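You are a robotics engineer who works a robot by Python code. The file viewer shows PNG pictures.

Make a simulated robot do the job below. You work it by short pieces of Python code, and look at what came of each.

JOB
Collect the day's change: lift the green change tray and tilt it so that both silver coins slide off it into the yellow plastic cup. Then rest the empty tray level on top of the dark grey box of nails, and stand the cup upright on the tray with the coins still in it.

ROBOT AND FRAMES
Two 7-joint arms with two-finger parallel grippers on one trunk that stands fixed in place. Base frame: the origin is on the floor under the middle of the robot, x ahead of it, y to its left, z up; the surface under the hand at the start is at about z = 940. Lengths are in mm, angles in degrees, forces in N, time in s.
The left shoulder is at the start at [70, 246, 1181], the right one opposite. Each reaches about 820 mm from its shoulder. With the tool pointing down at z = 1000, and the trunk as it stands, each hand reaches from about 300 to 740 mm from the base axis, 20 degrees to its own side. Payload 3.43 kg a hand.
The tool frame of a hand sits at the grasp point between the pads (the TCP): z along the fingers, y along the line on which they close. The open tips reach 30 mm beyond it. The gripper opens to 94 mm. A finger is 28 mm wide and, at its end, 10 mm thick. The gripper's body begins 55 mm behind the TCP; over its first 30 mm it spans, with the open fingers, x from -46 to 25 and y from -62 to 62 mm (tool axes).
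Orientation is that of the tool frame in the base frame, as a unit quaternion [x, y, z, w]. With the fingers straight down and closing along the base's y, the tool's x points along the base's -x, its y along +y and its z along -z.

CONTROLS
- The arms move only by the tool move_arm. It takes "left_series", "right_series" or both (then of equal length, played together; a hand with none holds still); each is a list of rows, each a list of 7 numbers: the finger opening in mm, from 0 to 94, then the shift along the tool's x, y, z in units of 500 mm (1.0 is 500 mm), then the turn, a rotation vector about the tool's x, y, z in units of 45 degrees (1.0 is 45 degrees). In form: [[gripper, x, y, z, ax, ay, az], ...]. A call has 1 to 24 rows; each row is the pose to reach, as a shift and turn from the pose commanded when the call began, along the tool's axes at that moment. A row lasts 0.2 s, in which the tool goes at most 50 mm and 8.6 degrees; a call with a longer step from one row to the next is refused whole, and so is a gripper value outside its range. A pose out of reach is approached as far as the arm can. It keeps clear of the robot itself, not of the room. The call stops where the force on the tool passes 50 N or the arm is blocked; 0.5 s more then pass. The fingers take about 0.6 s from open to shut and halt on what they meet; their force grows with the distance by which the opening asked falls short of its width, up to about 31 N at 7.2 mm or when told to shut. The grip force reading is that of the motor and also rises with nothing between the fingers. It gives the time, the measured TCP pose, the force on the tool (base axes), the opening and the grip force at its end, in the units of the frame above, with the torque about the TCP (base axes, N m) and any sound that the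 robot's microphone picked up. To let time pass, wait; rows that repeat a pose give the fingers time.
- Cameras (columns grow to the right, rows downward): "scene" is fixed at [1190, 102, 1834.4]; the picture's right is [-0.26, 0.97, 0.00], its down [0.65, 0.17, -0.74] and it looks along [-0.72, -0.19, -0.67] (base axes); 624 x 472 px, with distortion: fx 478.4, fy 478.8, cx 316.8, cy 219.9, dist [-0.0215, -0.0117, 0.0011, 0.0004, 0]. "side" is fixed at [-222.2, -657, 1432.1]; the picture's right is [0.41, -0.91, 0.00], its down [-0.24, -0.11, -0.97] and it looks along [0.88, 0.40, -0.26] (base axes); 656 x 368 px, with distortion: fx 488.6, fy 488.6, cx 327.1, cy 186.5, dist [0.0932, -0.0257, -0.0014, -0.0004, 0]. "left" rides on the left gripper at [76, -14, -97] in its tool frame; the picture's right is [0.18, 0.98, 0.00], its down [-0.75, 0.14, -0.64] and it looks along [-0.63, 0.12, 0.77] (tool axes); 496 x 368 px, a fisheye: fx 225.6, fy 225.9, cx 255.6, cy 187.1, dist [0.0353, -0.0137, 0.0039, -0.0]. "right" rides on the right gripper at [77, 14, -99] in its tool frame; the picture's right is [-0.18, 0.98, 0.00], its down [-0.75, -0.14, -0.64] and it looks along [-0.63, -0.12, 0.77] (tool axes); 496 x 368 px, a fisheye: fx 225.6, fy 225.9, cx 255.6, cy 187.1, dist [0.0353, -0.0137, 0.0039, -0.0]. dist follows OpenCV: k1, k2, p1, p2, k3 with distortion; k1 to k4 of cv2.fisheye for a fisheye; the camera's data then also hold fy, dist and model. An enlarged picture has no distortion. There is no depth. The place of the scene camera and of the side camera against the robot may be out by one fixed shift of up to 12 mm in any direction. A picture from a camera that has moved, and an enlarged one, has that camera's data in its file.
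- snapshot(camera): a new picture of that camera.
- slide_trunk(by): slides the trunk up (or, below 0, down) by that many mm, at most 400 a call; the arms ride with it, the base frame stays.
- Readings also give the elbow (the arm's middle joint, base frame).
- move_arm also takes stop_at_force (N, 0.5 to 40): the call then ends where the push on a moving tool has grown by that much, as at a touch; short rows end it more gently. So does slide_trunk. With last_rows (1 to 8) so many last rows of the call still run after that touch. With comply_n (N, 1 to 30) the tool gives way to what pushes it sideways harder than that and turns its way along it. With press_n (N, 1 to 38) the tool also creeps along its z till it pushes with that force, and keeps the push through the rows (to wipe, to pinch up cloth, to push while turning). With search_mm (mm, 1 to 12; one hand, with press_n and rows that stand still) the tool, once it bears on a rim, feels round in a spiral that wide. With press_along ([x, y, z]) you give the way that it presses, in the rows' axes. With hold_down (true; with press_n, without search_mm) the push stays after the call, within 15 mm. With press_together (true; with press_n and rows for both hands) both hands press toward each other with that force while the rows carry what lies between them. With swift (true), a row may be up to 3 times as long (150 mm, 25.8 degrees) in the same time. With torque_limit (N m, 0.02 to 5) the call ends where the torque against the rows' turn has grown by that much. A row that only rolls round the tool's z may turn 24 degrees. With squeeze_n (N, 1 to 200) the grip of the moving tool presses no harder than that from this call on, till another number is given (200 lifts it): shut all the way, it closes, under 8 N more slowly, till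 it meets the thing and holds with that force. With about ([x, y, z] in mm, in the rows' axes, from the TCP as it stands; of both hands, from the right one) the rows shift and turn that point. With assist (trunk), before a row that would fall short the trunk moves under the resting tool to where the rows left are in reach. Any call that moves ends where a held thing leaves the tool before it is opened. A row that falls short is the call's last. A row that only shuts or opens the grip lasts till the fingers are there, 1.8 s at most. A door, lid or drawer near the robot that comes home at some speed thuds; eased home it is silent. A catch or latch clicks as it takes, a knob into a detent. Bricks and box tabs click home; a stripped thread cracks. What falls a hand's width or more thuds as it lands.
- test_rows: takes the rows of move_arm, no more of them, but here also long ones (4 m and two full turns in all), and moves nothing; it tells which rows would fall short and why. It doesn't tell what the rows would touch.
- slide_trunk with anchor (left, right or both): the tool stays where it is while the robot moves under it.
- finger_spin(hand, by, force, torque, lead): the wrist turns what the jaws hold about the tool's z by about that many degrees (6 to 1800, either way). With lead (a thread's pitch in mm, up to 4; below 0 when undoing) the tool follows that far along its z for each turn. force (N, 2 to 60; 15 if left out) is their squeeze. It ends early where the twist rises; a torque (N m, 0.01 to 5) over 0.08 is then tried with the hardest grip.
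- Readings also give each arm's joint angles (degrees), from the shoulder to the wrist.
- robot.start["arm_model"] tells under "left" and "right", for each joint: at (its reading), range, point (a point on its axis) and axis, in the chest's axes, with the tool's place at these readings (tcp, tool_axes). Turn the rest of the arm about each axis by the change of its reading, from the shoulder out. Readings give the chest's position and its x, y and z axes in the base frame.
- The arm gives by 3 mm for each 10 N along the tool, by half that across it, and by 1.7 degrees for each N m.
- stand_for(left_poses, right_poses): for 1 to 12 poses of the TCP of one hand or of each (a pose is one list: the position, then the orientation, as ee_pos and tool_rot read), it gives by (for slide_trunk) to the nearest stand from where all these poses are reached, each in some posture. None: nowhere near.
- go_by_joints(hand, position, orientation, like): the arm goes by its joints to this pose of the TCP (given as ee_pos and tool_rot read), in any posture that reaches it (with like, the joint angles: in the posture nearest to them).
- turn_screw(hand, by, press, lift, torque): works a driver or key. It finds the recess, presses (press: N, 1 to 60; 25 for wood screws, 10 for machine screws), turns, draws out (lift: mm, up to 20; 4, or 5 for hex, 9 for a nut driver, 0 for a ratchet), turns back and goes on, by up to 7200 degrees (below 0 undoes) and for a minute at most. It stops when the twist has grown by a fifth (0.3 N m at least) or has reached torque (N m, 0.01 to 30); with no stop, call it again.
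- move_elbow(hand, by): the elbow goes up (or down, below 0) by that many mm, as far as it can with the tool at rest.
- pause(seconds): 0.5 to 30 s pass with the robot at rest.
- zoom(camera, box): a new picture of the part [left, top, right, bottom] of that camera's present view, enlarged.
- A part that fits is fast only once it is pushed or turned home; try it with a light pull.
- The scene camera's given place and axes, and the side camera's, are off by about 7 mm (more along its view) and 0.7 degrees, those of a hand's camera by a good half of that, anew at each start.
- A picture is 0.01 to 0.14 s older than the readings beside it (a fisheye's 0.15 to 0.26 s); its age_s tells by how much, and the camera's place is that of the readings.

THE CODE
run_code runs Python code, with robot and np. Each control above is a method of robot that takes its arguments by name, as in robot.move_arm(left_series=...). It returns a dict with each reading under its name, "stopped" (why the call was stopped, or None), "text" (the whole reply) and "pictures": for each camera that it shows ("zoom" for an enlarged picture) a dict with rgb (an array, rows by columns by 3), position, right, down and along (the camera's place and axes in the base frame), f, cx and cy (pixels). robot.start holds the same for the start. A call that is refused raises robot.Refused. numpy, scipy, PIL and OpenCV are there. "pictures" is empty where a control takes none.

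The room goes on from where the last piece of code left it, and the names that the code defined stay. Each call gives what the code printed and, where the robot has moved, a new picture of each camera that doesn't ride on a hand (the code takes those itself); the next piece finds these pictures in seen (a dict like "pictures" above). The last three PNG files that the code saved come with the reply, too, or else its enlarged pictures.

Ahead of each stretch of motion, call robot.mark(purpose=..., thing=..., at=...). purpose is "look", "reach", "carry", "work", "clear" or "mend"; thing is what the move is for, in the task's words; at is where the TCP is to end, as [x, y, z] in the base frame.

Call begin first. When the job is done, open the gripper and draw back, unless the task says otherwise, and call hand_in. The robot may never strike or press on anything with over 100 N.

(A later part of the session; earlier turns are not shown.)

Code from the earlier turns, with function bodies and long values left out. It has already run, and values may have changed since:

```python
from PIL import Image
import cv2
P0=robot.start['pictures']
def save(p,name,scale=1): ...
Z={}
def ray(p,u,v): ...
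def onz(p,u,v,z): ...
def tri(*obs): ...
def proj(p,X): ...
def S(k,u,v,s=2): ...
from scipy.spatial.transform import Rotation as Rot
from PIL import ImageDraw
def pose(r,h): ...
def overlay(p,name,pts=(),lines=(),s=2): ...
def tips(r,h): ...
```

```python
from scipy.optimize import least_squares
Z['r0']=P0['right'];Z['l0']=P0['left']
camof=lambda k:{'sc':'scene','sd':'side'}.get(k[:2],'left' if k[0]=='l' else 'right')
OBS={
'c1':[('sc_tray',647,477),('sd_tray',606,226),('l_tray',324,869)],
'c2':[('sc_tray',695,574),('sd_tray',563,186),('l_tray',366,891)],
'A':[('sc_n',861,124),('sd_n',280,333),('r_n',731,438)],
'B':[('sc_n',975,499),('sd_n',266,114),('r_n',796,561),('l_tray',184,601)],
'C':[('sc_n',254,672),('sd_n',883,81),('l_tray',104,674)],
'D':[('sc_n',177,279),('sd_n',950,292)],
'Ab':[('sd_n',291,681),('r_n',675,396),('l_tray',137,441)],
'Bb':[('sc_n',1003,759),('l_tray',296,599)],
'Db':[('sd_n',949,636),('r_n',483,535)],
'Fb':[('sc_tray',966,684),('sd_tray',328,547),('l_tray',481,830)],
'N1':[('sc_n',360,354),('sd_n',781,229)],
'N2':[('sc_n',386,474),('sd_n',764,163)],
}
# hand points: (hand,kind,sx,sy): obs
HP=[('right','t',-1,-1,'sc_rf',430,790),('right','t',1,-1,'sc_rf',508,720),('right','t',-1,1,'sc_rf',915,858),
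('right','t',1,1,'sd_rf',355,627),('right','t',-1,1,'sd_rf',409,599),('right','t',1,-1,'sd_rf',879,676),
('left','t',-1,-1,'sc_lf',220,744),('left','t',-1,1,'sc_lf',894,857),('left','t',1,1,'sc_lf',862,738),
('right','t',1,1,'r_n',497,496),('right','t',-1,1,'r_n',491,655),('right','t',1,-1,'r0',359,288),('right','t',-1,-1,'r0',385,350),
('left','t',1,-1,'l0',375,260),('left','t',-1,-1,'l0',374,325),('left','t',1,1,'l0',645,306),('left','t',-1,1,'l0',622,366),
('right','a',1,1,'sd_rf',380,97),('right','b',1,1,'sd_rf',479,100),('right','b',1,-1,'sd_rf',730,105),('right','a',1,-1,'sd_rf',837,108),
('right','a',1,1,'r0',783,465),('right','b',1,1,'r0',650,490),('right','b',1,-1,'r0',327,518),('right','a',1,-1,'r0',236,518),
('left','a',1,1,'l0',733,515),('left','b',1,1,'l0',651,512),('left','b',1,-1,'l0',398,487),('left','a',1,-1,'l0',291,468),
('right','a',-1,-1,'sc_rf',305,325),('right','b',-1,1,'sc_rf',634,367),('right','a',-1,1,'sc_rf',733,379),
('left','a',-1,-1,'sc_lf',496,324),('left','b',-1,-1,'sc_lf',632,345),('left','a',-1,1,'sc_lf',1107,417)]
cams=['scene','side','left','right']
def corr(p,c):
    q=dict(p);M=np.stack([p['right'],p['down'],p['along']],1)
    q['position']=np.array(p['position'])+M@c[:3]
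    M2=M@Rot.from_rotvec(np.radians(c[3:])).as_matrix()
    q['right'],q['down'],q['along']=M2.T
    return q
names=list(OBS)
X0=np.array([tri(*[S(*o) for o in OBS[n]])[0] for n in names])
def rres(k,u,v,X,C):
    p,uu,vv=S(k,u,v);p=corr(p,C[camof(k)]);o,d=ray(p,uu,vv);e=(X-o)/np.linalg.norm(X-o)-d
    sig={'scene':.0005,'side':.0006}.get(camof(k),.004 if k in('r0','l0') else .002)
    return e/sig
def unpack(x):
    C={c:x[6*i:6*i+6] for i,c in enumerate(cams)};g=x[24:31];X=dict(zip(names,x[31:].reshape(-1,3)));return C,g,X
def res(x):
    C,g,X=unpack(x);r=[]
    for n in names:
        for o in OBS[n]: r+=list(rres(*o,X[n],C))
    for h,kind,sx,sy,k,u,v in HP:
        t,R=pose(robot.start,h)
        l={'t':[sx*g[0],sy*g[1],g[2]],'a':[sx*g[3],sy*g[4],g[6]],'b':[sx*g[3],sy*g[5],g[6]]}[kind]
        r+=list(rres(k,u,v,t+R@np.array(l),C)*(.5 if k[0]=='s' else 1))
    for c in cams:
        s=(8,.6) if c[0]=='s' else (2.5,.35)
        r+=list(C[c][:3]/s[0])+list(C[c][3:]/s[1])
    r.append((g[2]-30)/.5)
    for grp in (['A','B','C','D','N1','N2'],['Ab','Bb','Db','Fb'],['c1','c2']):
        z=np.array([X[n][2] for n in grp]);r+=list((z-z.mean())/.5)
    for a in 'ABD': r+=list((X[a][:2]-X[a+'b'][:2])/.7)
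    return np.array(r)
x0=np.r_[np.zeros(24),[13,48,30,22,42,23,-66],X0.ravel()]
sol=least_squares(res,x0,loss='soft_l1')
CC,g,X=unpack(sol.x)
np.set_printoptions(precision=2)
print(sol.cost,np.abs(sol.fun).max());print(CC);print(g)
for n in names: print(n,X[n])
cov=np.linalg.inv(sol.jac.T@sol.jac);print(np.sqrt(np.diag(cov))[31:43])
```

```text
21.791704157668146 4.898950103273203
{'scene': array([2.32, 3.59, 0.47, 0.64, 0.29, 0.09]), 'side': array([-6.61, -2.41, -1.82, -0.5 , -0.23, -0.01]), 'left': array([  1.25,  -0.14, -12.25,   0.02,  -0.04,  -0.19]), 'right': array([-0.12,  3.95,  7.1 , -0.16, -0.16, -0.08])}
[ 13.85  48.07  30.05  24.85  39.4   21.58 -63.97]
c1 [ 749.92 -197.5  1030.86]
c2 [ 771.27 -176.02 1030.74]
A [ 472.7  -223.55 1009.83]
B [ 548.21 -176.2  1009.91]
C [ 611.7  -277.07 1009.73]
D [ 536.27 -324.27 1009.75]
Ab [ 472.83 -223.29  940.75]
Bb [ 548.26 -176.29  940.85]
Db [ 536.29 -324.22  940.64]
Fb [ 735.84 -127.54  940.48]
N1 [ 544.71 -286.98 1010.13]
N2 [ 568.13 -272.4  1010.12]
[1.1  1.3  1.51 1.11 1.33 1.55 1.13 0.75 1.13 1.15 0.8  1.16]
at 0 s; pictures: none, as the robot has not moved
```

```python
def cp(k): return corr(Z[k],CC[camof(k)])
def SC(k,u,v,s=2): return (cp(k),(u+.5)/s-.5,(v+.5)/s-.5)
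def rr_sdf(P,cx,cy,th,a,b,r):
    c,s=np.cos(np.radians(th)),np.sin(np.radians(th))
    d=P[:,:2]-[cx,cy];q=np.abs(np.stack([d[:,0]*c+d[:,1]*s,-d[:,0]*s+d[:,1]*c],1))-[a-r,b-r]
    return np.linalg.norm(np.maximum(q,0),axis=1)+np.minimum(q.max(1),0)-r
def rr_pts(a,b,r,z,n=8):
    o=[]
    for (sx,sy),a0 in zip([(1,1),(-1,1),(-1,-1),(1,-1)],[0,90,180,270]):
        for t in np.radians(a0+np.linspace(0,90,n)): o.append([sx*(a-r)+r*np.cos(t),sy*(b-r)+r*np.sin(t),z])
    o.append(o[0]);return np.array(o)
Rz=lambda a:Rot.from_euler('z',a,degrees=True).as_matrix()
def greenmask(rgb):
    a=np.asarray(rgb).astype(float);m=((a[...,1]-a[...,0])>6)&(a[...,1]>a[...,2]-2)&(a[...,2]>a[...,0]*.9)
    m=cv2.morphologyEx(m.astype('uint8'),cv2.MORPH_CLOSE,np.ones((3,3)))
    cs,_=cv2.findContours(m,cv2.RETR_EXTERNAL,cv2.CHAIN_APPROX_NONE);return max(cs,key=cv2.contourArea)[:,0]
sc_pts=[(249,258),(262,220),(300,188),(450,123),(630,45),(670,38),(705,48),(730,70),(860,290),(990,520),(1001,562),(988,604),(955,633),(800,715),(600,820),(550,833),(505,823),(475,790),(360,520)]
sd_pts=[(273,143),(290,127),(330,114),(500,94),(660,74),(720,76),(755,86),(880,185),(1020,297),(1035,318),(1008,344),(800,377),(600,406),(520,402)]
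def rimres(x):
    P=np.array([onz(*SC('sc_tray',*q),x[6]) for q in sc_pts]+[onz(*SC('sd_tray',*q),x[6]) for q in sd_pts])
    return rr_sdf(P,*x[:6])*np.r_[np.ones(len(sc_pts)),.5*np.ones(len(sd_pts))]
s=least_squares(rimres,[730,-220,45,95,70,20,1040]);TR=s.x;print(TR,s.fun)
# bulb box
for n,o in dict(Gb=('sc_tray',530,909),Fb=('sc_tray',966,684),Eb=('sd_tray',961,666),Hb=('l_tray',337,729),Eb2=('r_n',527,766)).items(): print(n,onz(*SC(*o),940.7))
print('H',tri(SC('l_tray',225,756),SC('sd_tray',479,402)));print('F',tri(SC('l_tray',408,872),SC('sd_tray',322,228)))
# cup
rim_sc=[(183,181),(205,135),(260,98),(320,86),(370,97),(396,135),(378,182),(320,221),(255,234),(205,219)]
rim_sd=[(346,118),(375,85),(445,72),(520,81),(590,108),(623,150),(595,184),(520,196),(440,186),(375,158)]
def cres(x):
    P=np.array([onz(*SC('sc_cup',*q,1),x[3]) for q in rim_sc]+[onz(*SC('sd_cup',*q,1.5),x[3]) for q in rim_sd])
    return np.linalg.norm(P[:,:2]-x[:2],axis=1)-x[2]
s=least_squares(cres,[600,-500,37,1040]);CUP=s.x;print(CUP,s.fun)
B=np.array([onz(*SC('sc_cup',*q,1),940.7) for q in [(300,383),(340,394),(390,383),(425,356)]]+[onz(*SC('sd_cup',*q,1.5),940.7) for q in [(370,470),(420,498),(480,509),(540,498)]])
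print(np.linalg.norm(B[:,:2]-CUP[:2],axis=1))
rim=rr_pts(*TR[3:6],TR[6])@Rz(TR[2]).T+[TR[0],TR[1],0]
Z['sd_t2']=robot.zoom(camera='side',box=[335,225,375,255])['pictures']['zoom']
overlay(cp('sc_tray'),'a.png',lines=[rim]);overlay(cp('sd_tray'),'b.png',lines=[rim]);save(Z['sd_t2'],'c.png',2)
```

```text
[ 736.03 -211.43   45.34  100.57   64.94   21.47 1038.43] [-0.13  0.   -0.13 -0.22 -0.14  0.09 -0.31 -0.04  0.6  -0.01 -0.3  -0.14
 -0.54 -0.14  0.24  0.19  0.24 -0.05 -0.58 -0.15 -0.32  0.46  0.14  0.33
  0.23  0.22  0.18  0.22  0.01  0.31  0.31  0.26  0.54]
Gb [ 819.92 -211.44  940.7 ]
Fb [ 735.98 -127.48  940.7 ]
Eb [ 736.4  -295.86  940.7 ]
Hb [ 652.44 -212.28  940.7 ]
Eb2 [ 728.4  -285.55  940.7 ]
H (array([ 653.2 , -211.57, 1024.99]), [0.4, 0.4])
F (array([ 740.04, -126.57, 1025.09]), [2.4, 2.4])
[ 578.   -524.22   36.9  1040.4 ] [-0.12 -0.32  0.03 -0.01  0.08  0.13  0.45  0.01  0.13 -0.45 -0.26  0.27
  0.48 -0.36 -0.27  0.3   0.87  0.07 -0.29 -0.75]
[28.22 28.06 28.67 28.68 28.35 27.86 28.16 28.61]
at 0 s; pictures: a.png, b.png, c.png
```

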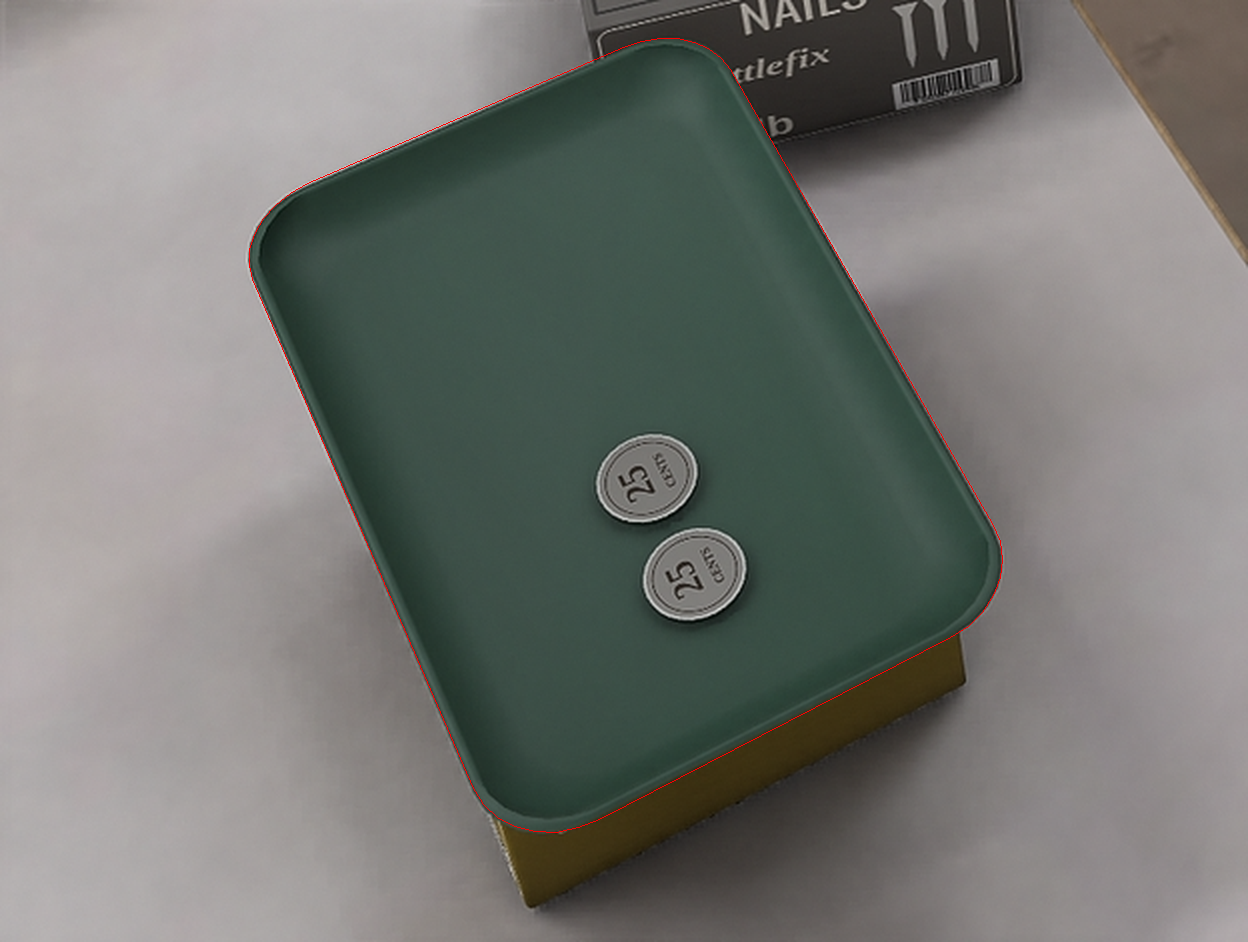

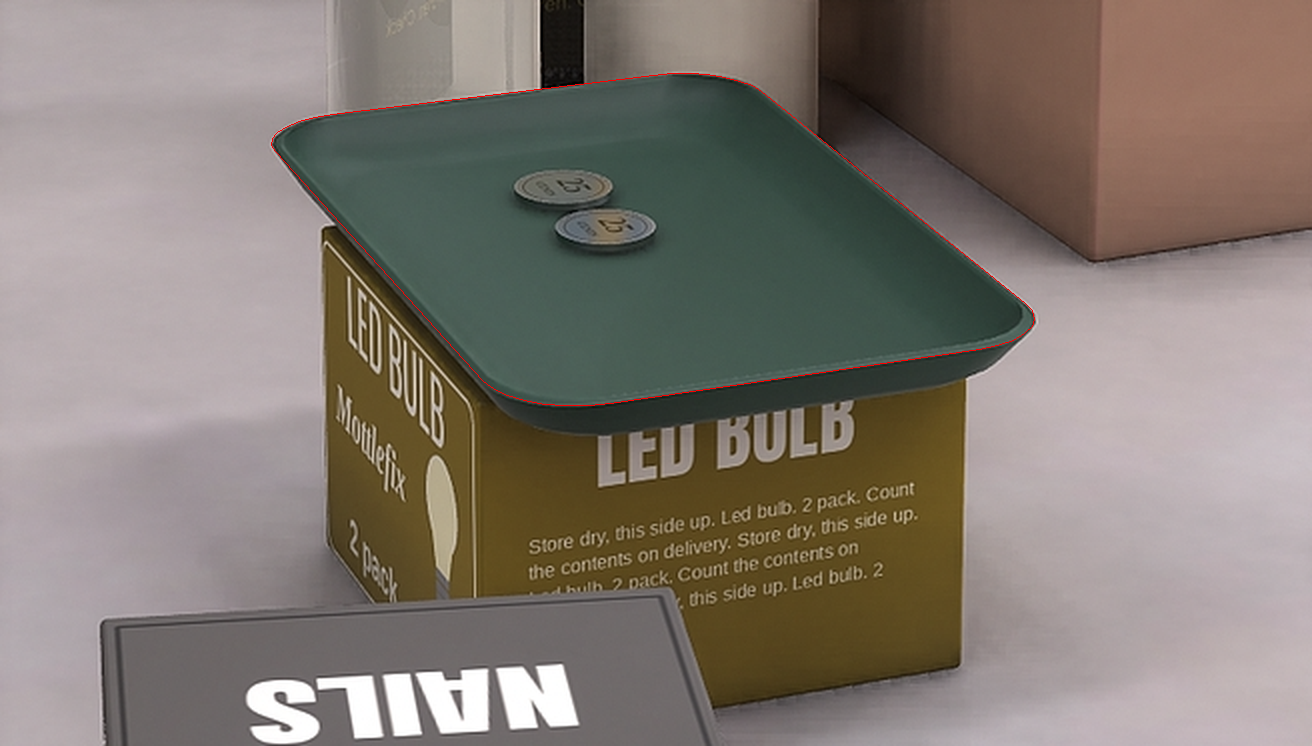

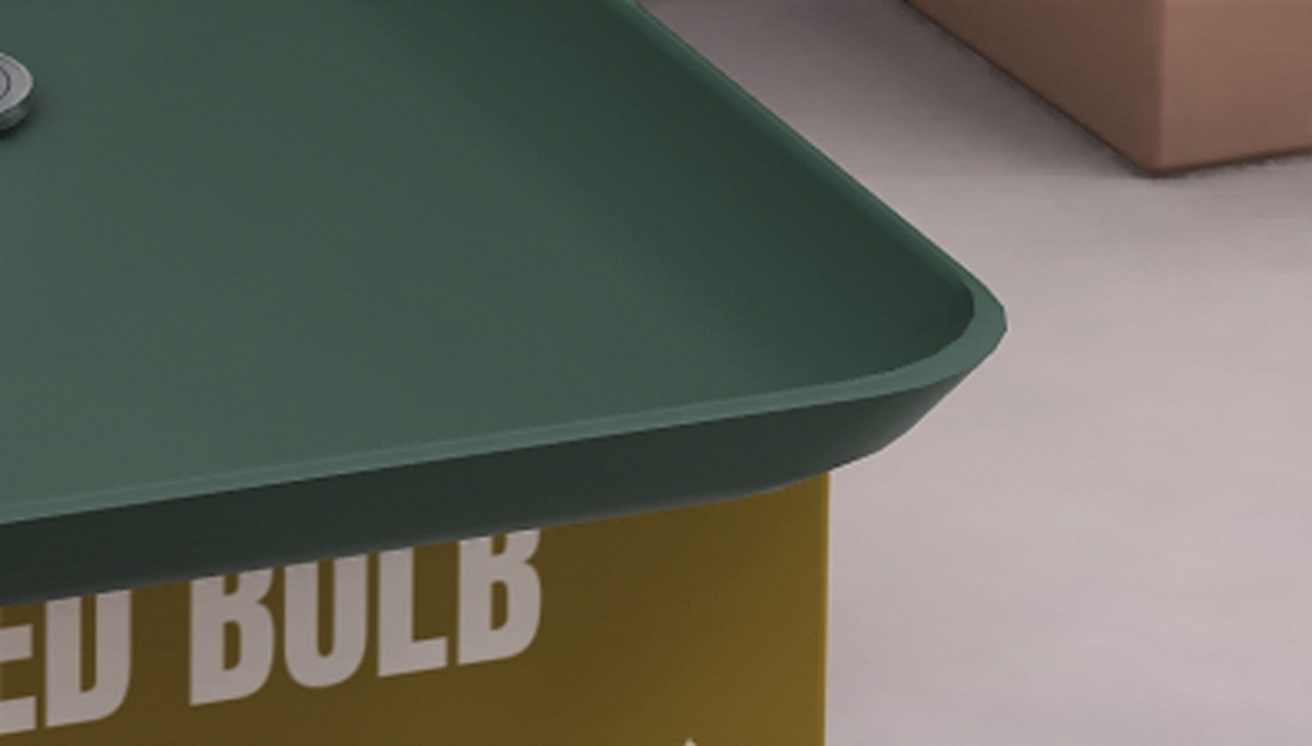

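```python
Pb=np.array([onz(*SC('sd_t2',*q),1025) for q in [(0,608),(400,550),(740,497),(830,471),(880,450)]]+[onz(*SC('sd_tray',*q),1025) for q in [(520,421),(570,436),(620,433)]])
print('bottom inset',rr_sdf(Pb,*TR[:6]))
Pi=np.array([onz(*SC('sd_t2',*q),1038.4) for q in [(975,305),(1006,320)]]);print('rim',rr_sdf(Pi,*TR[:6]))
print('coin dia',np.linalg.norm(onz(*SC('sd_tray',555,226),1030.8)-onz(*SC('sd_tray',657,226),1030.8)))
Z['sd0']=P0['side'];Z['sc0']=P0['scene']
for n,q in dict(pillar=(376,231),pillar2=(409,226),tapeA=(546,275),tapeB=(612,304),pad=(546,328),stand=(437,222),standfront=(440,226)).items(): print(n,onz(*SC('sd0',*q,1),940.7))
print('case foot',onz(*SC('sc0',166,232,1),0),'counter corner',onz(*SC('sc0',217,210,1),940.7))
for z in(800,900,1000,1100): print(z,onz(*SC('sc0',131,125,1),z))
AM=robot.start['arm_model']['right'];CH=np.array(robot.start['chest position'])
def fk(q,dz=0):
    R=np.eye(3);t=np.zeros(3);pts=[]
    for i in range(7):
        a=np.array(AM['axis'][i]);a=a/np.linalg.norm(a);p=np.array(AM['point'][i]);pts.append(R@p+t+CH+[0,0,dz])
        Ri=Rot.from_rotvec(a*np.radians(q[i]-AM['at'][i])).as_matrix()
        t=R@(p-Ri@p)+t;R=R@Ri
    return R@np.array(AM['tcp'])+t+CH+[0,0,dz],R@np.array(AM['tool_axes']).T,pts
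RG=np.array(AM['range'])
def ik(t,R,q0):
    def f(q):
        a,B,_=fk(q);return np.r_[a-t,300*Rot.from_matrix(R.T@B).as_rotvec(),.03*(q-q0)]
    s=least_squares(f,np.clip(q0,RG[:,0]+.01,RG[:,1]-.01),bounds=(RG[:,0],RG[:,1]));return s.x,np.linalg.norm(s.fun[:6])
def toolR(az,pitch):
    a,p=np.radians([az,pitch]);z=np.array([np.cos(p)*np.cos(a),np.cos(p)*np.sin(a),-np.sin(p)]);x=np.array([-np.sin(a),np.cos(a),0]);return np.stack([x,np.cross(z,x),z],1)
Z['sd_c']=robot.zoom(camera='side',box=[280,205,330,255])['pictures']['zoom'];save(Z['sd_c'],'a.png',2)
Z['l_c']=robot.zoom(camera='left',box=[20,140,70,190])['pictures']['zoom'];save(Z['l_c'],'b.png',2)
```

```text
bottom inset [-13.01 -12.6  -13.02 -14.19 -10.59 -10.54 -15.19 -13.93]
rim [-2.44  0.03]
coin dia 24.62143349234488
pillar [1008.46 -236.6   940.7 ]
pillar2 [1086.84 -309.91  940.7 ]
tapeA [ 907.89 -671.71  940.7 ]
tapeB [ 823.51 -790.11  940.7 ]
pad [ 671.83 -677.43  940.7 ]
stand [1154.67 -375.53  940.7 ]
standfront [1124.35 -390.82  940.7 ]
case foot [ -493.37 -1200.85    -0.  ] counter corner [ 250.97 -432.29  940.7 ]
800 [ -317.61 -1089.39   800.  ]
900 [-171.3  -973.62  900.  ]
1000 [ -25.   -857.84 1000.  ]
1100 [ 121.31 -742.06 1100.  ]
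at 0 s; pictures: a.png, b.png
```

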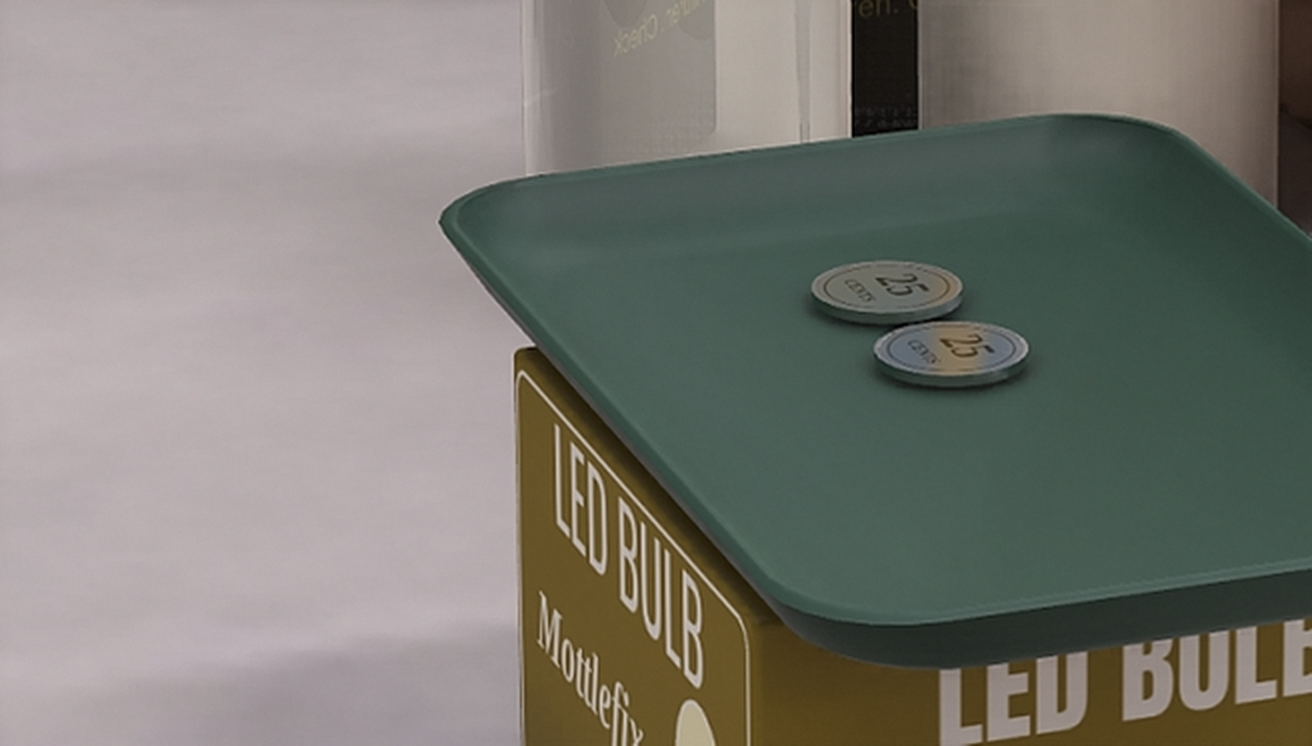

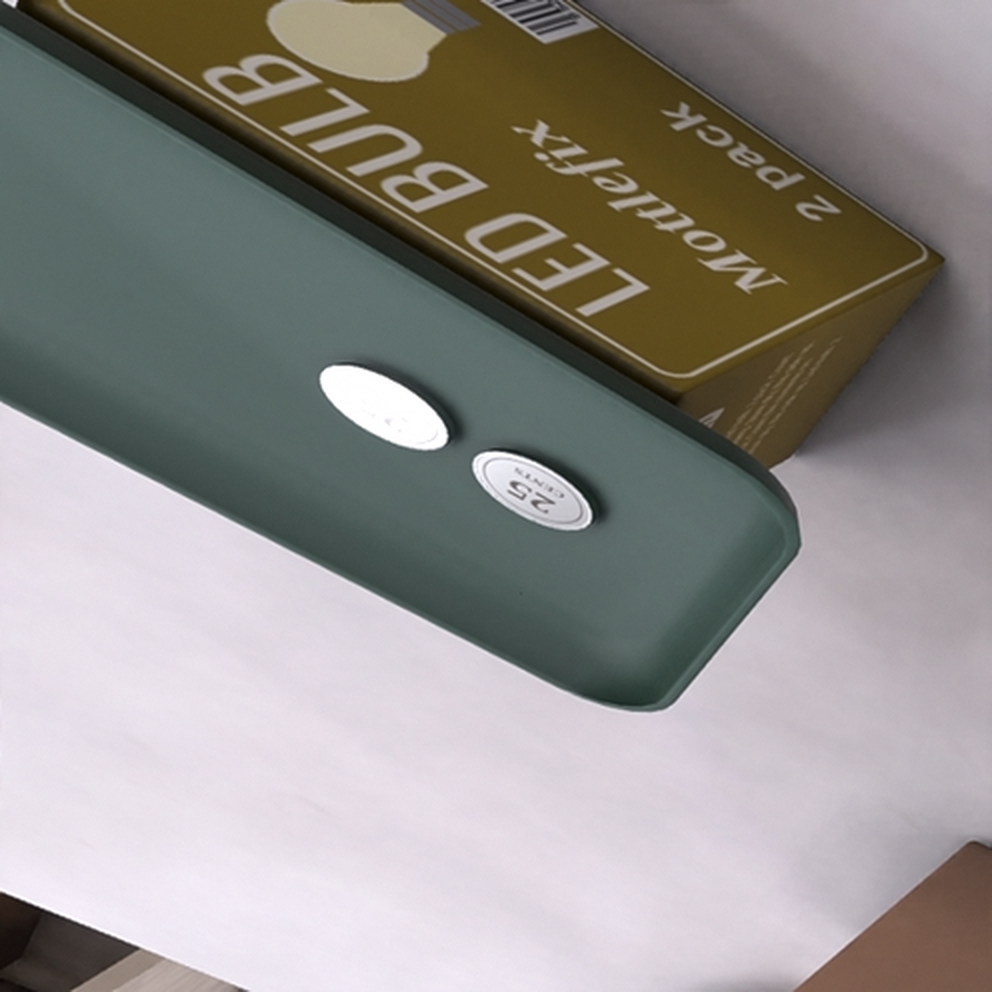

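```python
from scipy.spatial.transform import Slerp
np.set_printoptions(precision=1,linewidth=160)
PIT=24
G_t=np.array([-103.7,0,11.6]);G_R=toolR(0,PIT)
def tool_of(Tp,TR_): return Tp+TR_@G_t,TR_@G_R
T0p=np.array([TR[0],TR[1],1025.]);T0R=Rz(TR[2])
def pourpose(psi,th,side=-1,phi=45,back=8,h=20):
    f=np.radians(phi);d=np.array([np.cos(f),side*np.sin(f),0]);lip=np.array([79.1,side*43.5,13.4])+21.5*d
    R=Rz(psi)@Rot.from_rotvec(np.cross([0,0,1],d)*np.radians(th)).as_matrix()
    L=np.array([CUP[0],CUP[1],CUP[3]+h])-back*(Rz(psi)@d)
    return L-R@lip,R
NB=np.mean([X[n] for n in 'ABCD'],0);print(NB)
def interp(a,b,n):
    s=Slerp([0,1],Rot.from_matrix([a[1],b[1]]));return [(a[0]+(b[0]-a[0])*u,s(u).as_matrix()) for u in np.arange(1,n+1)/n]
def rows(cur,poses,g):
    g=np.broadcast_to(g,len(poses));o=[]
    for (t,R),w in zip(poses,g): o.append([float(w)]+list(map(float,cur[1].T@(t-cur[0])/500))+list(map(float,np.degrees(Rot.from_matrix(cur[1].T@R).as_rotvec())/45)))
    return o
cur=pose(robot.start,'right')
GR=tool_of(T0p,T0R);PRE=(GR[0]-60*GR[1][:,2],GR[1]);LIFT=(GR[0]+[0,0,45],GR[1])
print(GR[0],PRE[0])
def sim(seq,q,p,verbose=True):
    for n,ps in seq:
        em=0;tr=0
        for w in interp(p,ps,8):
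            q2,e=ik(*w,q);tr+=np.abs(q2-q).max();q=q2;em=max(em,e)
        p=ps
        if verbose: print('  ',n,ps[0],q,'err %.1f trav %.0f'%(em,tr),'elb',fk(q)[2][3],'wr',fk(q)[2][5])
    return q
q0=np.array(robot.start['right_joint angles'])
qL=sim([('pre',PRE),('grasp',GR),('lift',LIFT)],q0,cur)
for side in(-1,1):
  for psi in ((30,15,0,-15) if side<0 else (15,0,-20,-45)):
    seq=[('t%d'%t,tool_of(*pourpose(psi,t,side,h=h))) for t,h in((0,30),(40,15),(80,0))]
    print(side,psi);sim(seq,qL,LIFT)
    r=robot.test_rows(right_series=rows(cur,[PRE,GR,LIFT]+[s[1] for s in seq],40));print('   ',r['text'][:300])
```

```text
[ 542.2 -250.3 1009.8]
[ 663.1 -285.2 1036.6] [ 624.6 -324.2 1061. ]
   pre [ 624.6 -324.2 1061. ] [114.5  70.1  50.   87.7 164.   38.3 172. ] err 25.5 trav 150 elb [ 187.5 -511.1 1213.7] wr [ 507.8 -464.6 1124.3]
   grasp [ 663.1 -285.2 1036.6] [ 97.3  61.7  65.9  79.7 164.   35.4 172. ] err 29.1 trav 17 elb [ 231.6 -488.8 1189.7] wr [ 548.2 -427.1 1096.7]
   lift [ 663.1 -285.2 1081.6] [105.5  61.2  60.6  78.6 164.   40.2 172. ] err 42.7 trav 8 elb [ 230.4 -488.  1210.6] wr [ 553.6 -436.4 1136. ]
-1 30
   t0 [ 369.4 -570.3 1068.6] [170.   74.1 -30.6  55.8 164.   98.7 136.3] err 127.2 trav 125 elb [ 106.7 -529.3 1240.6] wr [ 315.1 -769.8 1133.5]
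   t40 [ 409.4 -581.  1170.7] [170.   42.1 -40.8  69.5 164.  106.2 169.2] err 118.2 trav 34 elb [ 127.4 -455.3 1375.9] wr [ 348.6 -699.4 1310.9]
   t80 [ 512.6 -608.7 1218.9] [132.   48.7   5.7  26.8 105.6 164.  169.9] err 73.6 trav 91 elb [ 233.9 -462.1 1288.7] wr [ 476.5 -688.2 1341. ]
    right hand would fall short: row 1, 2, 3, 4, 5, 6 (row 1: joint 1, 5 at its end (1 is at the shoulder); short by 344.0 mm and 67.0 degrees; no clear posture reaches the last pose from here; with assist the robot looks for a place from which the rows are in reach)
-1 15
   t0 [ 364.6 -514.8 1068.6] [170.   73.6 -21.5  68.1 164.   71.3 162.9] err 201.4 trav 108 elb [ 109.8 -527.5 1246.7] wr [ 373.  -704.8 1137.2]
   t40 [ 400.4 -535.4 1170.7] [170.   38.7 -43.9  70.6 164.  110.2 172. ] err 189.8 trav 46 elb [ 128.3 -443.8 1387.4] wr [ 340.8 -696.3 1325.7]
   t80 [ 493.  -588.9 1218.9] [132.5  40.4 -32.9  28.9 144.3 164.  172. ] err 80.1 trav 73 elb [ 242.1 -446.5 1304.8] wr [ 456.4 -701.6 1346.4]
    right hand would fall short: row 1, 2, 3, 4, 5, 6 (row 1: joint 1, 5 at its end (1 is at the shoulder); short by 344.0 mm and 67.0 degrees; no clear posture reaches the last pose from here; it does with the tool turned by [-7.0, -20.0, -21.0] degrees about the base axes; with assist the robot looks 
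-1 0
   t0 [ 374.3 -459.9 1068.6] [ 85.3 145.6  71.3 141.5 164.    6.8 172. ] err 80.0 trav 146 elb [-152.7 -433.6 1190. ] wr [ 164.8 -477.  1089.7]
   t40 [ 403.6 -489.1 1170.7] [  1.  147.  127.5  82.2 164.  109.  172. ] err 178.2 trav 103 elb [  84.6 -424.1 1411.5] wr [ 285.1 -682.7 1336.4]
   t80 [ 479.2 -564.7 1218.9] [-45.8 147.  125.   40.4 164.  164.  172. ] err 160.6 trav 57 elb [ 246.8 -424.8 1329. ] wr [ 426.8 -707.5 1348.9]
    right hand would fall short: row 1, 2, 3, 4, 5, 6 (row 1: joint 1, 5 at its end (1 is at the shoulder); short by 344.0 mm and 67.0 degrees; another posture of the arm reaches the last pose; with assist the robot looks for a place from which the rows are in reach)
-1 -15
   t0 [ 397.9 -409.3 1068.6] [115.1 141.1  38.5 144.  164.  -29.2 172. ] err 108.3 trav 126 elb [-113.5 -442.8 1069.6] wr [ 216.3 -391.  1033.5]
   t40 [ 418.6 -445.1 1170.7] [-12.  147.  128.   69.4 164.  124.7 172. ] err 267.0 trav 155 elb [ 136.  -424.  1402.5] wr [ 316.7 -703.1 1355.9]
   t80 [ 472.1 -537.7 1218.9] [-41.7 147.  121.   47.2 164.  164.  172. ] err 236.6 trav 60 elb [ 234.1 -425.7 1341.9] wr [ 389.7 -723.2 1342.2]
    right hand would fall short: row 1, 2, 3, 4, 5, 6 (row 1: joint 1, 5 at its end (1 is at the shoulder); short by 344.0 mm and 67.0 degrees; another posture of the arm reaches the last pose; with assist the robot looks for a place from which the rows are in reach)
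1 15
   t0 [ 397.9 -639.1 1068.6] [170.   79.6 -22.5  47.8 164.   83.9 152.5] err 112.3 trav 115 elb [ 104.4 -533.5 1217. ] wr [ 304.5 -791.8 1139.8]
   t40 [ 418.6 -603.3 1170.7] [170.   34.3 -35.7  77.5 164.   57.4 172. ] err 120.8 trav 45 elb [ 133.8 -424.  1403.1] wr [ 385.9 -635.6 1336.7]
   t80 [ 472.1 -510.7 1218.9] [170.   -3.8 -37.  100.4 164.   45.9 172. ] err 98.1 trav 38 elb [ 144.  -245.2 1462.8] wr [ 404.  -447.9 1399.2]
    right hand would fall short: row 1, 2, 3, 4, 5, 6 (row 1: joint 1, 5 at its end (1 is at the shoulder); short by 344.0 mm and 67.0 degrees; another posture of the arm reaches the last pose; with assist the robot looks for a place from which the rows are in reach)
1 0
   t0 [ 374.3 -588.6 1068.6] [170.   76.6 -20.8  56.8 164.   65.3 172. ] err 193.6 trav 111 elb [ 107.5 -530.8 1232.6] wr [ 342.7 -754.8 1147.7]
   t40 [ 403.6 -559.4 1170.7] [170.   26.7 -41.   78.9 164.   66.7 172. ] err 193.0 trav 50 elb [ 135.7 -394.2 1423.5] wr [ 373.2 -625.3 1370.1]
   t80 [ 479.2 -483.8 1218.9] [160.6 -14.  -43.1  90.7 164.   68.4 172. ] err 152.5 trav 41 elb [ 185.6 -196.5 1443.7] wr [ 442.8 -412.2 1437.8]
    right hand would fall short: row 1, 2, 3, 4, 5, 6 (row 1: joint 1, 5 at its end (1 is at the shoulder); short by 344.0 mm and 67.0 degrees; another posture of the arm reaches the last pose; with assist the robot looks for a place from which the rows are in reach)
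1 -20
   t0 [ 364.6 -515.  1068.6] [102.1 147.   56.4 139.  164.  -14.8 172. ] err 99.7 trav 87 elb [-150.5 -425.2 1117.2] wr [ 175.7 -467.4 1050. ]
   t40 [ 402.1 -497.6 1170.7] [ 43.9 147.  111.5 123.9 164.   17.8 172. ] err 224.7 trav 59 elb [ -79.8 -427.6 1352.8] wr [ 195.4 -568.9 1222.4]
   t80 [ 499.  -452.4 1218.9] [-62.2 147.  147.    2.  133.2 126.5 172. ] err 293.8 trav 135 elb [ 289.  -417.9 1268.1] wr [ 535.5 -592.3 1415. ]
    right hand would fall short: row 1, 2, 3, 4, 5, 6 (row 1: joint 1, 5 at its end (1 is at the shoulder); short by 344.0 mm and 67.0 degrees; another posture of the arm reaches the last pose; with assist the robot looks for a place from which the rows are in reach)
1 -45
   t0 [ 388.5 -425.7 1068.6] [  -1.7    5.7  147.   144.   152.3 -130.7  172. ] err 187.4 trav 237 elb [  86.8 -259.3  890.9] wr [ 278.8 -114.7 1125.4]
   t40 [ 429.8 -425.7 1170.7] [  11.3  -23.   147.   144.   140.9 -146.5  127.1] err 211.8 trav 64 elb [ 146.1 -118.7  931. ] wr [ 272.3 -107.  1241.9]
   t80 [ 536.7 -425.7 1218.9] [  17.3  -23.   147.   134.8  143.1 -164.   106.4] err 329.3 trav 30 elb [ 171.7 -118.7  940.3] wr [ 303.1  -73.2 1245.8]
    right hand would fall short: row 1, 2, 3, 4, 5, 6 (row 1: joint 1, 5 at its end (1 is at the shoulder); short by 344.0 mm and 67.0 degrees; another posture of the arm reaches the last pose; with assist the robot looks for a place from which the rows are in reach)
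at 0 s; pictures: scene, side
```

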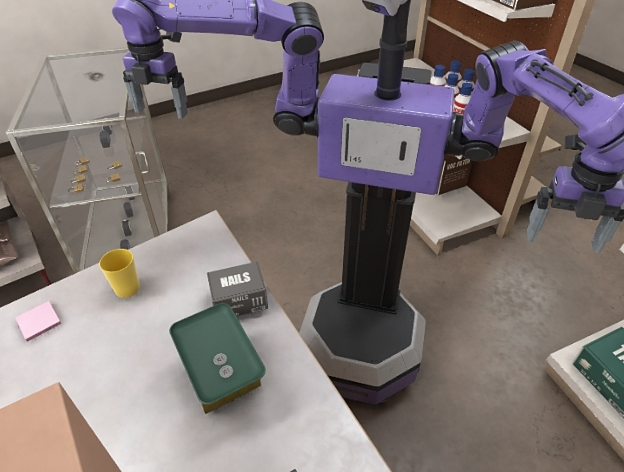

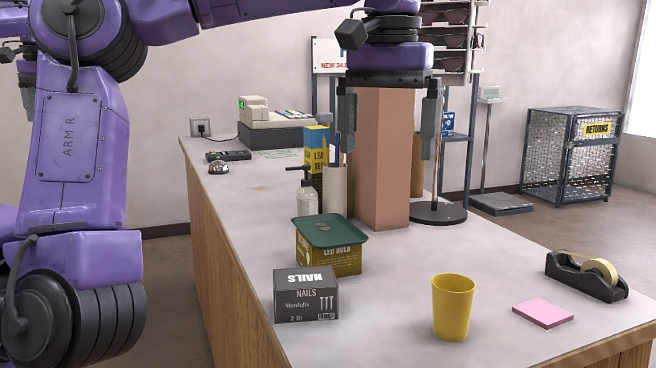

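```python
AX=[np.array(a)/np.linalg.norm(a) for a in AM['axis']];PT=[np.array(p) for p in AM['point']];AT=np.array(AM['at'])
RT0=np.array(AM['tool_axes']).T;WT=RT0.T@(PT[5]-np.array(AM['tcp']))
def rod(a,t):
    K=np.array([[0,-a[2],a[1]],[a[2],0,-a[0]],[-a[1],a[0],0]]);return np.eye(3)+np.sin(t)*K+(1-np.cos(t))*K@K
def cr(a,b): return np.array([a[1]*b[2]-a[2]*b[1],a[2]*b[0]-a[0]*b[2],a[0]*b[1]-a[1]*b[0]])
def pk1(w,u,v):
    u=u-w*(w@u);v=v-w*(w@v);return np.arctan2(w@cr(u,v),u@v)
def pk2(w1,w2,u,v):
    c=w1@w2;a=(c*(w2@u)-w1@v)/(c*c-1);b=(c*(w1@v)-w2@u)/(c*c-1);n=cr(w1,w2);g=(u@u-a*a-b*b-2*a*b*c)/(n@n)
    if g<0: return []
    return [(pk1(w1,z,v),pk1(w2,u,z)) for z in (a*w1+b*w2+s*np.sqrt(g)*n for s in(1,-1))]
q4s=np.linspace(2,144,300);d4=np.array([np.linalg.norm(PT[3]+rod(AX[3],np.radians(q-AT[3]))@(PT[5]-PT[3])-PT[1]) for q in q4s]);i0=d4.argmax();print(d4.max(),d4[-1],q4s[i0])
def allik(t,R,dz=0,step=4):
    w=t+R@WT-CH-[0,0,dz]-PT[1];d=np.linalg.norm(w);out=[]
    if d>d4.max() or d<d4[-1]: return np.zeros((0,7))
    q4=np.interp(-d,-d4[i0:],q4s[i0:]);R4=rod(AX[3],np.radians(q4-AT[3]));u0=PT[3]+R4@(PT[5]-PT[3])-PT[1];u0*=d/np.linalg.norm(u0)
    for q3 in np.arange(-146,147,step):
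        R3=rod(AX[2],np.radians(q3-AT[2]))
        for a1,a2 in pk2(AX[0],AX[1],R3@u0,w):
            q1=(np.degrees(a1)+AT[0]+180)%360-180;q2=(np.degrees(a2)+AT[1]+180)%360-180
            if not(RG[0,0]<q1<RG[0,1] and RG[1,0]<q2<RG[1,1]): continue
            Rw=(rod(AX[0],a1)@rod(AX[1],a2)@R3@R4).T@R@RT0.T
            for a5,a6 in pk2(AX[4],AX[5],AX[6],Rw@AX[6]):
                R7=(rod(AX[4],a5)@rod(AX[5],a6)).T@Rw;a7=pk1(AX[6],AX[5],R7@AX[5])
                q=np.r_[q1,q2,q3,q4,(np.degrees([a5,a6,a7])+AT[4:]+180)%360-180]
                if (q>RG[:,0]).all() and (q<RG[:,1]).all(): out.append(q)
    return np.array(out).reshape(-1,7)
marg=lambda Q:np.minimum(Q-RG[:,0],RG[:,1]-Q).min(-1)
np.set_printoptions(precision=0)
FL=np.diag([-1,-1,1.])
for nm,F in(('camleft',np.eye(3)),('camright',FL)):
    print(nm)
    for q in allik(GR[0],GR[1]@F,step=20): print(q,int(marg(q)),fk(q)[2][3],int(np.linalg.norm(fk(q)[0]-GR[0])))
```

```text
626.7987469769338 252.87793911821487 11.023411371237458
camleft
[  43.   -6. -146.   85. -106. -116.   66.] 1 [ 286. -232.  986.] 0
[  43.   -6. -146.   85.   -3.  116.  169.] 1 [ 286. -232.  986.] 0
[ -59.  127. -146.   85.   31.  -30.   -5.] 1 [ 243. -469. 1255.] 0
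[  55.  -19. -126.   85. -121. -126.   58.] 4 [ 312. -176. 1036.] 0
[  55.  -19. -126.   85.  -30.  126.  149.] 4 [ 312. -176. 1036.] 0
[ 114.  -15.  -46.   85.  156. -100.   -1.] 8 [ 340. -194. 1276.] 0
[114. -15. -46.  85. -86. 100. 117.] 8 [ 340. -194. 1276.] 0
[125.   1. -26.  85. 129. -81. -16.] 23 [ 323. -263. 1324.] 0
[125.   1. -26.  85. -97.  81. 118.] 23 [ 323. -263. 1324.] 0
[131.  21.  -6.  85.  99. -58. -25.] 39 [ 293. -354. 1334.] 0
[ 131.   21.   -6.   85. -112.   58.  124.] 39 [ 293. -354. 1334.] 0
[129.  41.  14.  85.  65. -39. -22.] 40 [ 263. -429. 1301.] 0
[ 129.   41.   14.   85. -135.   39.  138.] 29 [ 263. -429. 1301.] 0
[121.  53.  34.  85.  31. -30.  -5.] 49 [ 243. -469. 1255.] 0
[108.  61.  54.  85.   2. -29.  15.] 59 [ 231. -487. 1216.] 0
[ 94.  64.  74.  85. -19. -31.  30.] 59 [ 224. -494. 1184.] 0
[  94.   64.   74.   85.  145.   31. -166.] 5 [ 224. -494. 1184.] 0
[ 79.  64.  94.  85. -34. -35.  41.] 53 [ 219. -495. 1154.] 0
[  79.   64.   94.   85.  128.   35. -157.] 14 [ 219. -495. 1154.] 0
[ 64.  63. 114.  85. -46. -40.  49.] 33 [ 216. -492. 1124.] 0
[  64.   63.  114.   85.  113.   40. -151.] 20 [ 216. -492. 1124.] 0
[ 50.  58. 134.  85. -57. -47.  57.] 13 [ 215. -482. 1088.] 0
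[  50.   58.  134.   85.   98.   47. -148.] 13 [ 215. -482. 1088.] 0
camright
[  43.   -6. -146.   85. -106. -116. -114.] 1 [ 286. -232.  986.] 0
[  43.   -6. -146.   85.   -3.  116.  -11.] 1 [ 286. -232.  986.] 0
[  55.  -19. -126.   85. -121. -126. -122.] 4 [ 312. -176. 1036.] 0
[  55.  -19. -126.   85.  -30.  126.  -31.] 4 [ 312. -176. 1036.] 0
[114. -15. -46.  85. -86. 100. -63.] 8 [ 340. -194. 1276.] 0
[125.   1. -26.  85. 129. -81. 164.] 7 [ 323. -263. 1324.] 0
[125.   1. -26.  85. -97.  81. -62.] 23 [ 323. -263. 1324.] 0
[131.  21.  -6.  85.  99. -58. 155.] 17 [ 293. -354. 1334.] 0
[ 131.   21.   -6.   85. -112.   58.  -56.] 39 [ 293. -354. 1334.] 0
[129.  41.  14.  85.  65. -39. 158.] 13 [ 263. -429. 1301.] 0
[ 129.   41.   14.   85. -135.   39.  -42.] 29 [ 263. -429. 1301.] 0
[ 108.   61.   54.   85.    2.  -29. -165.] 6 [ 231. -487. 1216.] 0
[  94.   64.   74.   85.  -19.  -31. -150.] 21 [ 224. -494. 1184.] 0
[ 94.  64.  74.  85. 145.  31.  14.] 18 [ 224. -494. 1184.] 0
[  79.   64.   94.   85.  -34.  -35. -139.] 32 [ 219. -495. 1154.] 0
[ 79.  64.  94.  85. 128.  35.  23.] 35 [ 219. -495. 1154.] 0
[  64.   63.  114.   85.  -46.  -40. -131.] 33 [ 216. -492. 1124.] 0
[ 64.  63. 114.  85. 113.  40.  29.] 33 [ 216. -492. 1124.] 0
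[  50.   58.  134.   85.  -57.  -47. -123.] 13 [ 215. -482. 1088.] 0
[ 50.  58. 134.  85.  98.  47.  32.] 13 [ 215. -482. 1088.] 0
at 0 s; pictures: none, as the robot has not moved
```

```python
def track(seq,q,p,n=8,verbose=True):
    mm=999;tot=0
    for nm,ps in seq:
        tr=0;m=999;j6=999
        for w in interp(p,ps,n):
            q2,e=ik(*w,q);tr+=np.abs(q2-q).max();q=q2;m=min(m,marg(q));j6=min(j6,abs(q[5]))
        p=ps;mm=min(mm,m);tot+=tr
        if verbose: print('  ',nm,ps[0],q,'err %.0f marg %.0f j6 %.0f trav %.0f'%(e,m,j6,tr),'elb',fk(q)[2][3],'wr',fk(q)[2][5])
    return q,mm,tot
qG=np.array([121,53,34,85,31,-30,-5.])
qL=track([('lift',LIFT)],qG,GR)[0]
for side,psis in((-1,(45,35,25,15,0)),(1,(30,15,0,-15))):
  for psi in psis:
    seq=[('t%d'%t,tool_of(*pourpose(psi,t,side,h=h))) for t,h in((0,30),(40,15),(80,0))]
    seq+=[('over',tool_of(NB+[0,0,50],Rz(32))),('place',tool_of(NB,Rz(32)))]
    print(side,psi);track(seq,qL,LIFT)
```

```text
lift [ 663. -285. 1082.] [129.  52.  29.  86.  29. -32.   2.] err 0 marg 41 j6 30 trav 8 elb [ 234. -465. 1282.] wr [ 541. -409. 1159.]
-1 45
   t0 [ 388. -623. 1069.] [ 170.   56.  -54.   73.   72. -102.   -5.] err 0 marg 0 j6 35 trav 106 elb [ 112. -501. 1317.] wr [ 266. -745. 1146.]
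   t40 [ 430. -623. 1171.] [ 148.   49.  -31.   42.   72. -135.   63.] err 0 marg 2 j6 102 trav 67 elb [ 187. -475. 1319.] wr [ 385. -745. 1309.]
   t80 [ 537. -623. 1219.] [ 131.   44.   -2.   28.   74. -164.  122.] err 117 marg 0 j6 150 trav 62 elb [ 246. -449. 1295.] wr [ 499. -666. 1337.]
   over [ 454. -305. 1071.] [169.  19. -30. 138. 116. -58. -52.] err 0 marg 0 j6 57 trav 195 elb [ 147. -353. 1441.] wr [ 307. -397. 1149.]
   place [ 454. -305. 1021.] [159.  25. -28. 136. 122. -60. -63.] err 0 marg 2 j6 58 trav 11 elb [ 186. -382. 1411.] wr [ 307. -397. 1099.]
-1 35
   t0 [ 374. -588. 1069.] [170.  43. -63.  94.  83. -92. -18.] err 0 marg 0 j6 32 trav 115 elb [ 117. -464. 1369.] wr [ 232. -688. 1146.]
   t40 [ 415. -595. 1171.] [ 157.   35.  -50.   67.   74. -117.   49.] err 0 marg 2 j6 92 trav 67 elb [ 174. -432. 1380.] wr [ 350. -709. 1309.]
   t80 [ 520. -614. 1219.] [ 132.   47.    3.   28.   74. -164.  133.] err 89 marg 0 j6 123 trav 89 elb [ 237. -458. 1291.] wr [ 483. -681. 1339.]
   over [ 454. -305. 1071.] [168.  18. -30. 138. 116. -59. -52.] err 0 marg 0 j6 58 trav 196 elb [ 150. -349. 1442.] wr [ 307. -397. 1149.]
   place [ 454. -305. 1021.] [159.  24. -28. 136. 122. -61. -62.] err 0 marg 3 j6 59 trav 11 elb [ 189. -378. 1412.] wr [ 307. -397. 1099.]
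-1 25
   t0 [ 366. -552. 1069.] [170.  33. -66. 111.  94. -84. -28.] err 0 marg 0 j6 28 trav 115 elb [ 122. -428. 1403.] wr [ 209. -625. 1146.]
   t40 [ 405. -566. 1171.] [ 160.   24.  -57.   84.   78. -105.   43.] err 0 marg 1 j6 84 trav 71 elb [ 171. -386. 1416.] wr [ 321. -666. 1309.]
   t80 [ 506. -603. 1219.] [ 132.   50.    8.   26.   74. -164.  143.] err 58 marg 0 j6 110 trav 110 elb [ 232. -465. 1286.] wr [ 470. -694. 1343.]
   over [ 454. -305. 1071.] [168.  17. -30. 138. 117. -60. -51.] err 0 marg 0 j6 58 trav 207 elb [ 152. -346. 1442.] wr [ 307. -397. 1149.]
   place [ 454. -305. 1021.] [158.  23. -28. 136. 123. -62. -62.] err 0 marg 3 j6 60 trav 10 elb [ 191. -375. 1413.] wr [ 307. -397. 1099.]
-1 15
   t0 [ 365. -515. 1069.] [170.  24. -66. 126. 106. -77. -38.] err 0 marg 0 j6 23 trav 129 elb [ 126. -391. 1428.] wr [ 197. -560. 1146.]
   t40 [ 400. -535. 1171.] [162.  14. -60.  98.  81. -96.  40.] err 0 marg 1 j6 76 trav 78 elb [ 168. -340. 1439.] wr [ 301. -620. 1309.]
   t80 [ 493. -589. 1219.] [ 131.   51.   12.   23.   74. -164.  153.] err 25 marg 0 j6 100 trav 117 elb [ 231. -468. 1281.] wr [ 460. -704. 1348.]
   over [ 454. -305. 1071.] [167.  16. -30. 138. 118. -61. -51.] err 0 marg 0 j6 59 trav 210 elb [ 155. -342. 1443.] wr [ 307. -397. 1149.]
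   place [ 454. -305. 1021.] [158.  23. -28. 136. 123. -63. -61.] err 0 marg 4 j6 61 trav 10 elb [ 194. -371. 1414.] wr [ 307. -397. 1099.]
-1 0
   t0 [ 374. -460. 1069.] [170.  13. -57. 144. 131. -69. -51.] err 0 marg 0 j6 14 trav 148 elb [ 134. -336. 1451.] wr [ 201. -460. 1146.]
   t40 [ 404. -489. 1171.] [166.   0. -59. 115.  85. -81.  41.] err 0 marg 0 j6 64 trav 92 elb [ 156. -273. 1458.] wr [ 285. -544. 1309.]
   t80 [ 479. -565. 1219.] [ 147.   37.  -35.   46.   84. -134.  126.] err 0 marg 6 j6 85 trav 85 elb [ 212. -436. 1351.] wr [ 431. -690. 1353.]
   over [ 454. -305. 1071.] [156.  -2. -34. 138. 133. -83. -37.] err 0 marg 6 j6 80 trav 164 elb [ 210. -253. 1436.] wr [ 307. -397. 1149.]
   place [ 454. -305. 1021.] [147.   4. -31. 136. 139. -86. -46.] err 0 marg 6 j6 84 trav 9 elb [ 249. -281. 1408.] wr [ 307. -397. 1099.]
1 30
   t0 [ 434. -682. 1069.] [170.  64. -46.  62.  63. -86.   1.] err 0 marg 0 j6 34 trav 93 elb [ 109. -517. 1283.] wr [ 283. -769. 1146.]
   t40 [ 444. -642. 1171.] [169.  26. -53.  88.  58. -60. -22.] err 0 marg 0 j6 60 trav 38 elb [ 133. -395. 1424.] wr [ 314. -653. 1309.]
   t80 [ 472. -539. 1219.] [165. -13. -47. 112.  52. -30. -34.] err 0 marg 1 j6 30 trav 39 elb [ 166. -205. 1453.] wr [ 368. -454. 1353.]
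   over [ 454. -305. 1071.] [167.  15. -30. 138. 118. -62. -50.] err 0 marg 0 j6 33 trav 68 elb [ 157. -338. 1443.] wr [ 307. -397. 1149.]
   place [ 454. -305. 1021.] [157.  22. -28. 136. 124. -64. -60.] err 0 marg 4 j6 62 trav 10 elb [ 197. -367. 1414.] wr [ 307. -397. 1099.]
1 15
   t0 [ 398. -639. 1069.] [170.  43. -63.  95.  91. -75. -21.] err 0 marg 0 j6 29 trav 110 elb [ 117. -462. 1371.] wr [ 230. -684. 1146.]
   t40 [ 419. -603. 1171.] [161.   4. -63. 107.  85. -57. -27.] err 0 marg 1 j6 57 trav 38 elb [ 178. -296. 1447.] wr [ 290. -580. 1309.]
   t80 [ 472. -511. 1219.] [160. -23. -45. 113.  37. -31.   1.] err 0 marg 0 j6 31 trav 66 elb [ 182. -153. 1433.] wr [ 393. -402. 1353.]
   over [ 454. -305. 1071.] [166.  14. -30. 138. 119. -64. -49.] err 0 marg 0 j6 32 trav 89 elb [ 162. -331. 1444.] wr [ 307. -397. 1149.]
   place [ 454. -305. 1021.] [156.  20. -28. 136. 125. -66. -59.] err 0 marg 5 j6 64 trav 10 elb [ 201. -360. 1415.] wr [ 307. -397. 1099.]
1 0
   t0 [ 374. -589. 1069.] [170.  28. -66. 120. 112. -68. -38.] err 0 marg 0 j6 20 trav 134 elb [ 124. -407. 1418.] wr [ 201. -589. 1146.]
   t40 [ 404. -559. 1171.] [156. -13. -64. 122.  94. -52. -21.] err 0 marg 2 j6 52 trav 41 elb [ 198. -207. 1440.] wr [ 285. -504. 1309.]
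   t80 [ 479. -484. 1219.] [161. -23. -36. 108.   8. -41.  49.] err 0 marg 0 j6 34 trav 90 elb [ 180. -150. 1433.] wr [ 431. -358. 1353.]
   over [ 454. -305. 1071.] [165.  13. -31. 138. 120. -65. -49.] err 0 marg 0 j6 34 trav 123 elb [ 166. -325. 1445.] wr [ 307. -397. 1149.]
   place [ 454. -305. 1021.] [156.  19. -28. 136. 126. -68. -58.] err 0 marg 6 j6 65 trav 10 elb [ 205. -354. 1416.] wr [ 307. -397. 1099.]
1 -15
   t0 [ 365. -534. 1069.] [170.  16. -61. 139. 139. -63. -52.] err 0 marg 0 j6 12 trav 157 elb [ 131. -352. 1446.] wr [ 197. -489. 1146.]
   t40 [ 400. -513. 1171.] [165. -23. -52. 130.  78. -32.   1.] err 0 marg 0 j6 32 trav 72 elb [ 160. -155. 1443.] wr [ 301. -429. 1309.]
   t80 [ 493. -460. 1219.] [156. -23. -33.  99.   4. -58.  76.] err 0 marg 0 j6 28 trav 85 elb [ 202. -148. 1421.] wr [ 479. -326. 1353.]
   over [ 454. -305. 1071.] [165.  12. -31. 138. 121. -66. -48.] err 0 marg 0 j6 36 trav 138 elb [ 169. -320. 1445.] wr [ 307. -397. 1149.]
   place [ 454. -305. 1021.] [155.  18. -29. 136. 127. -69. -58.] err 0 marg 6 j6 67 trav 10 elb [ 208. -349. 1416.] wr [ 307. -397. 1099.]
at 0 s; pictures: none, as the robot has not moved
```

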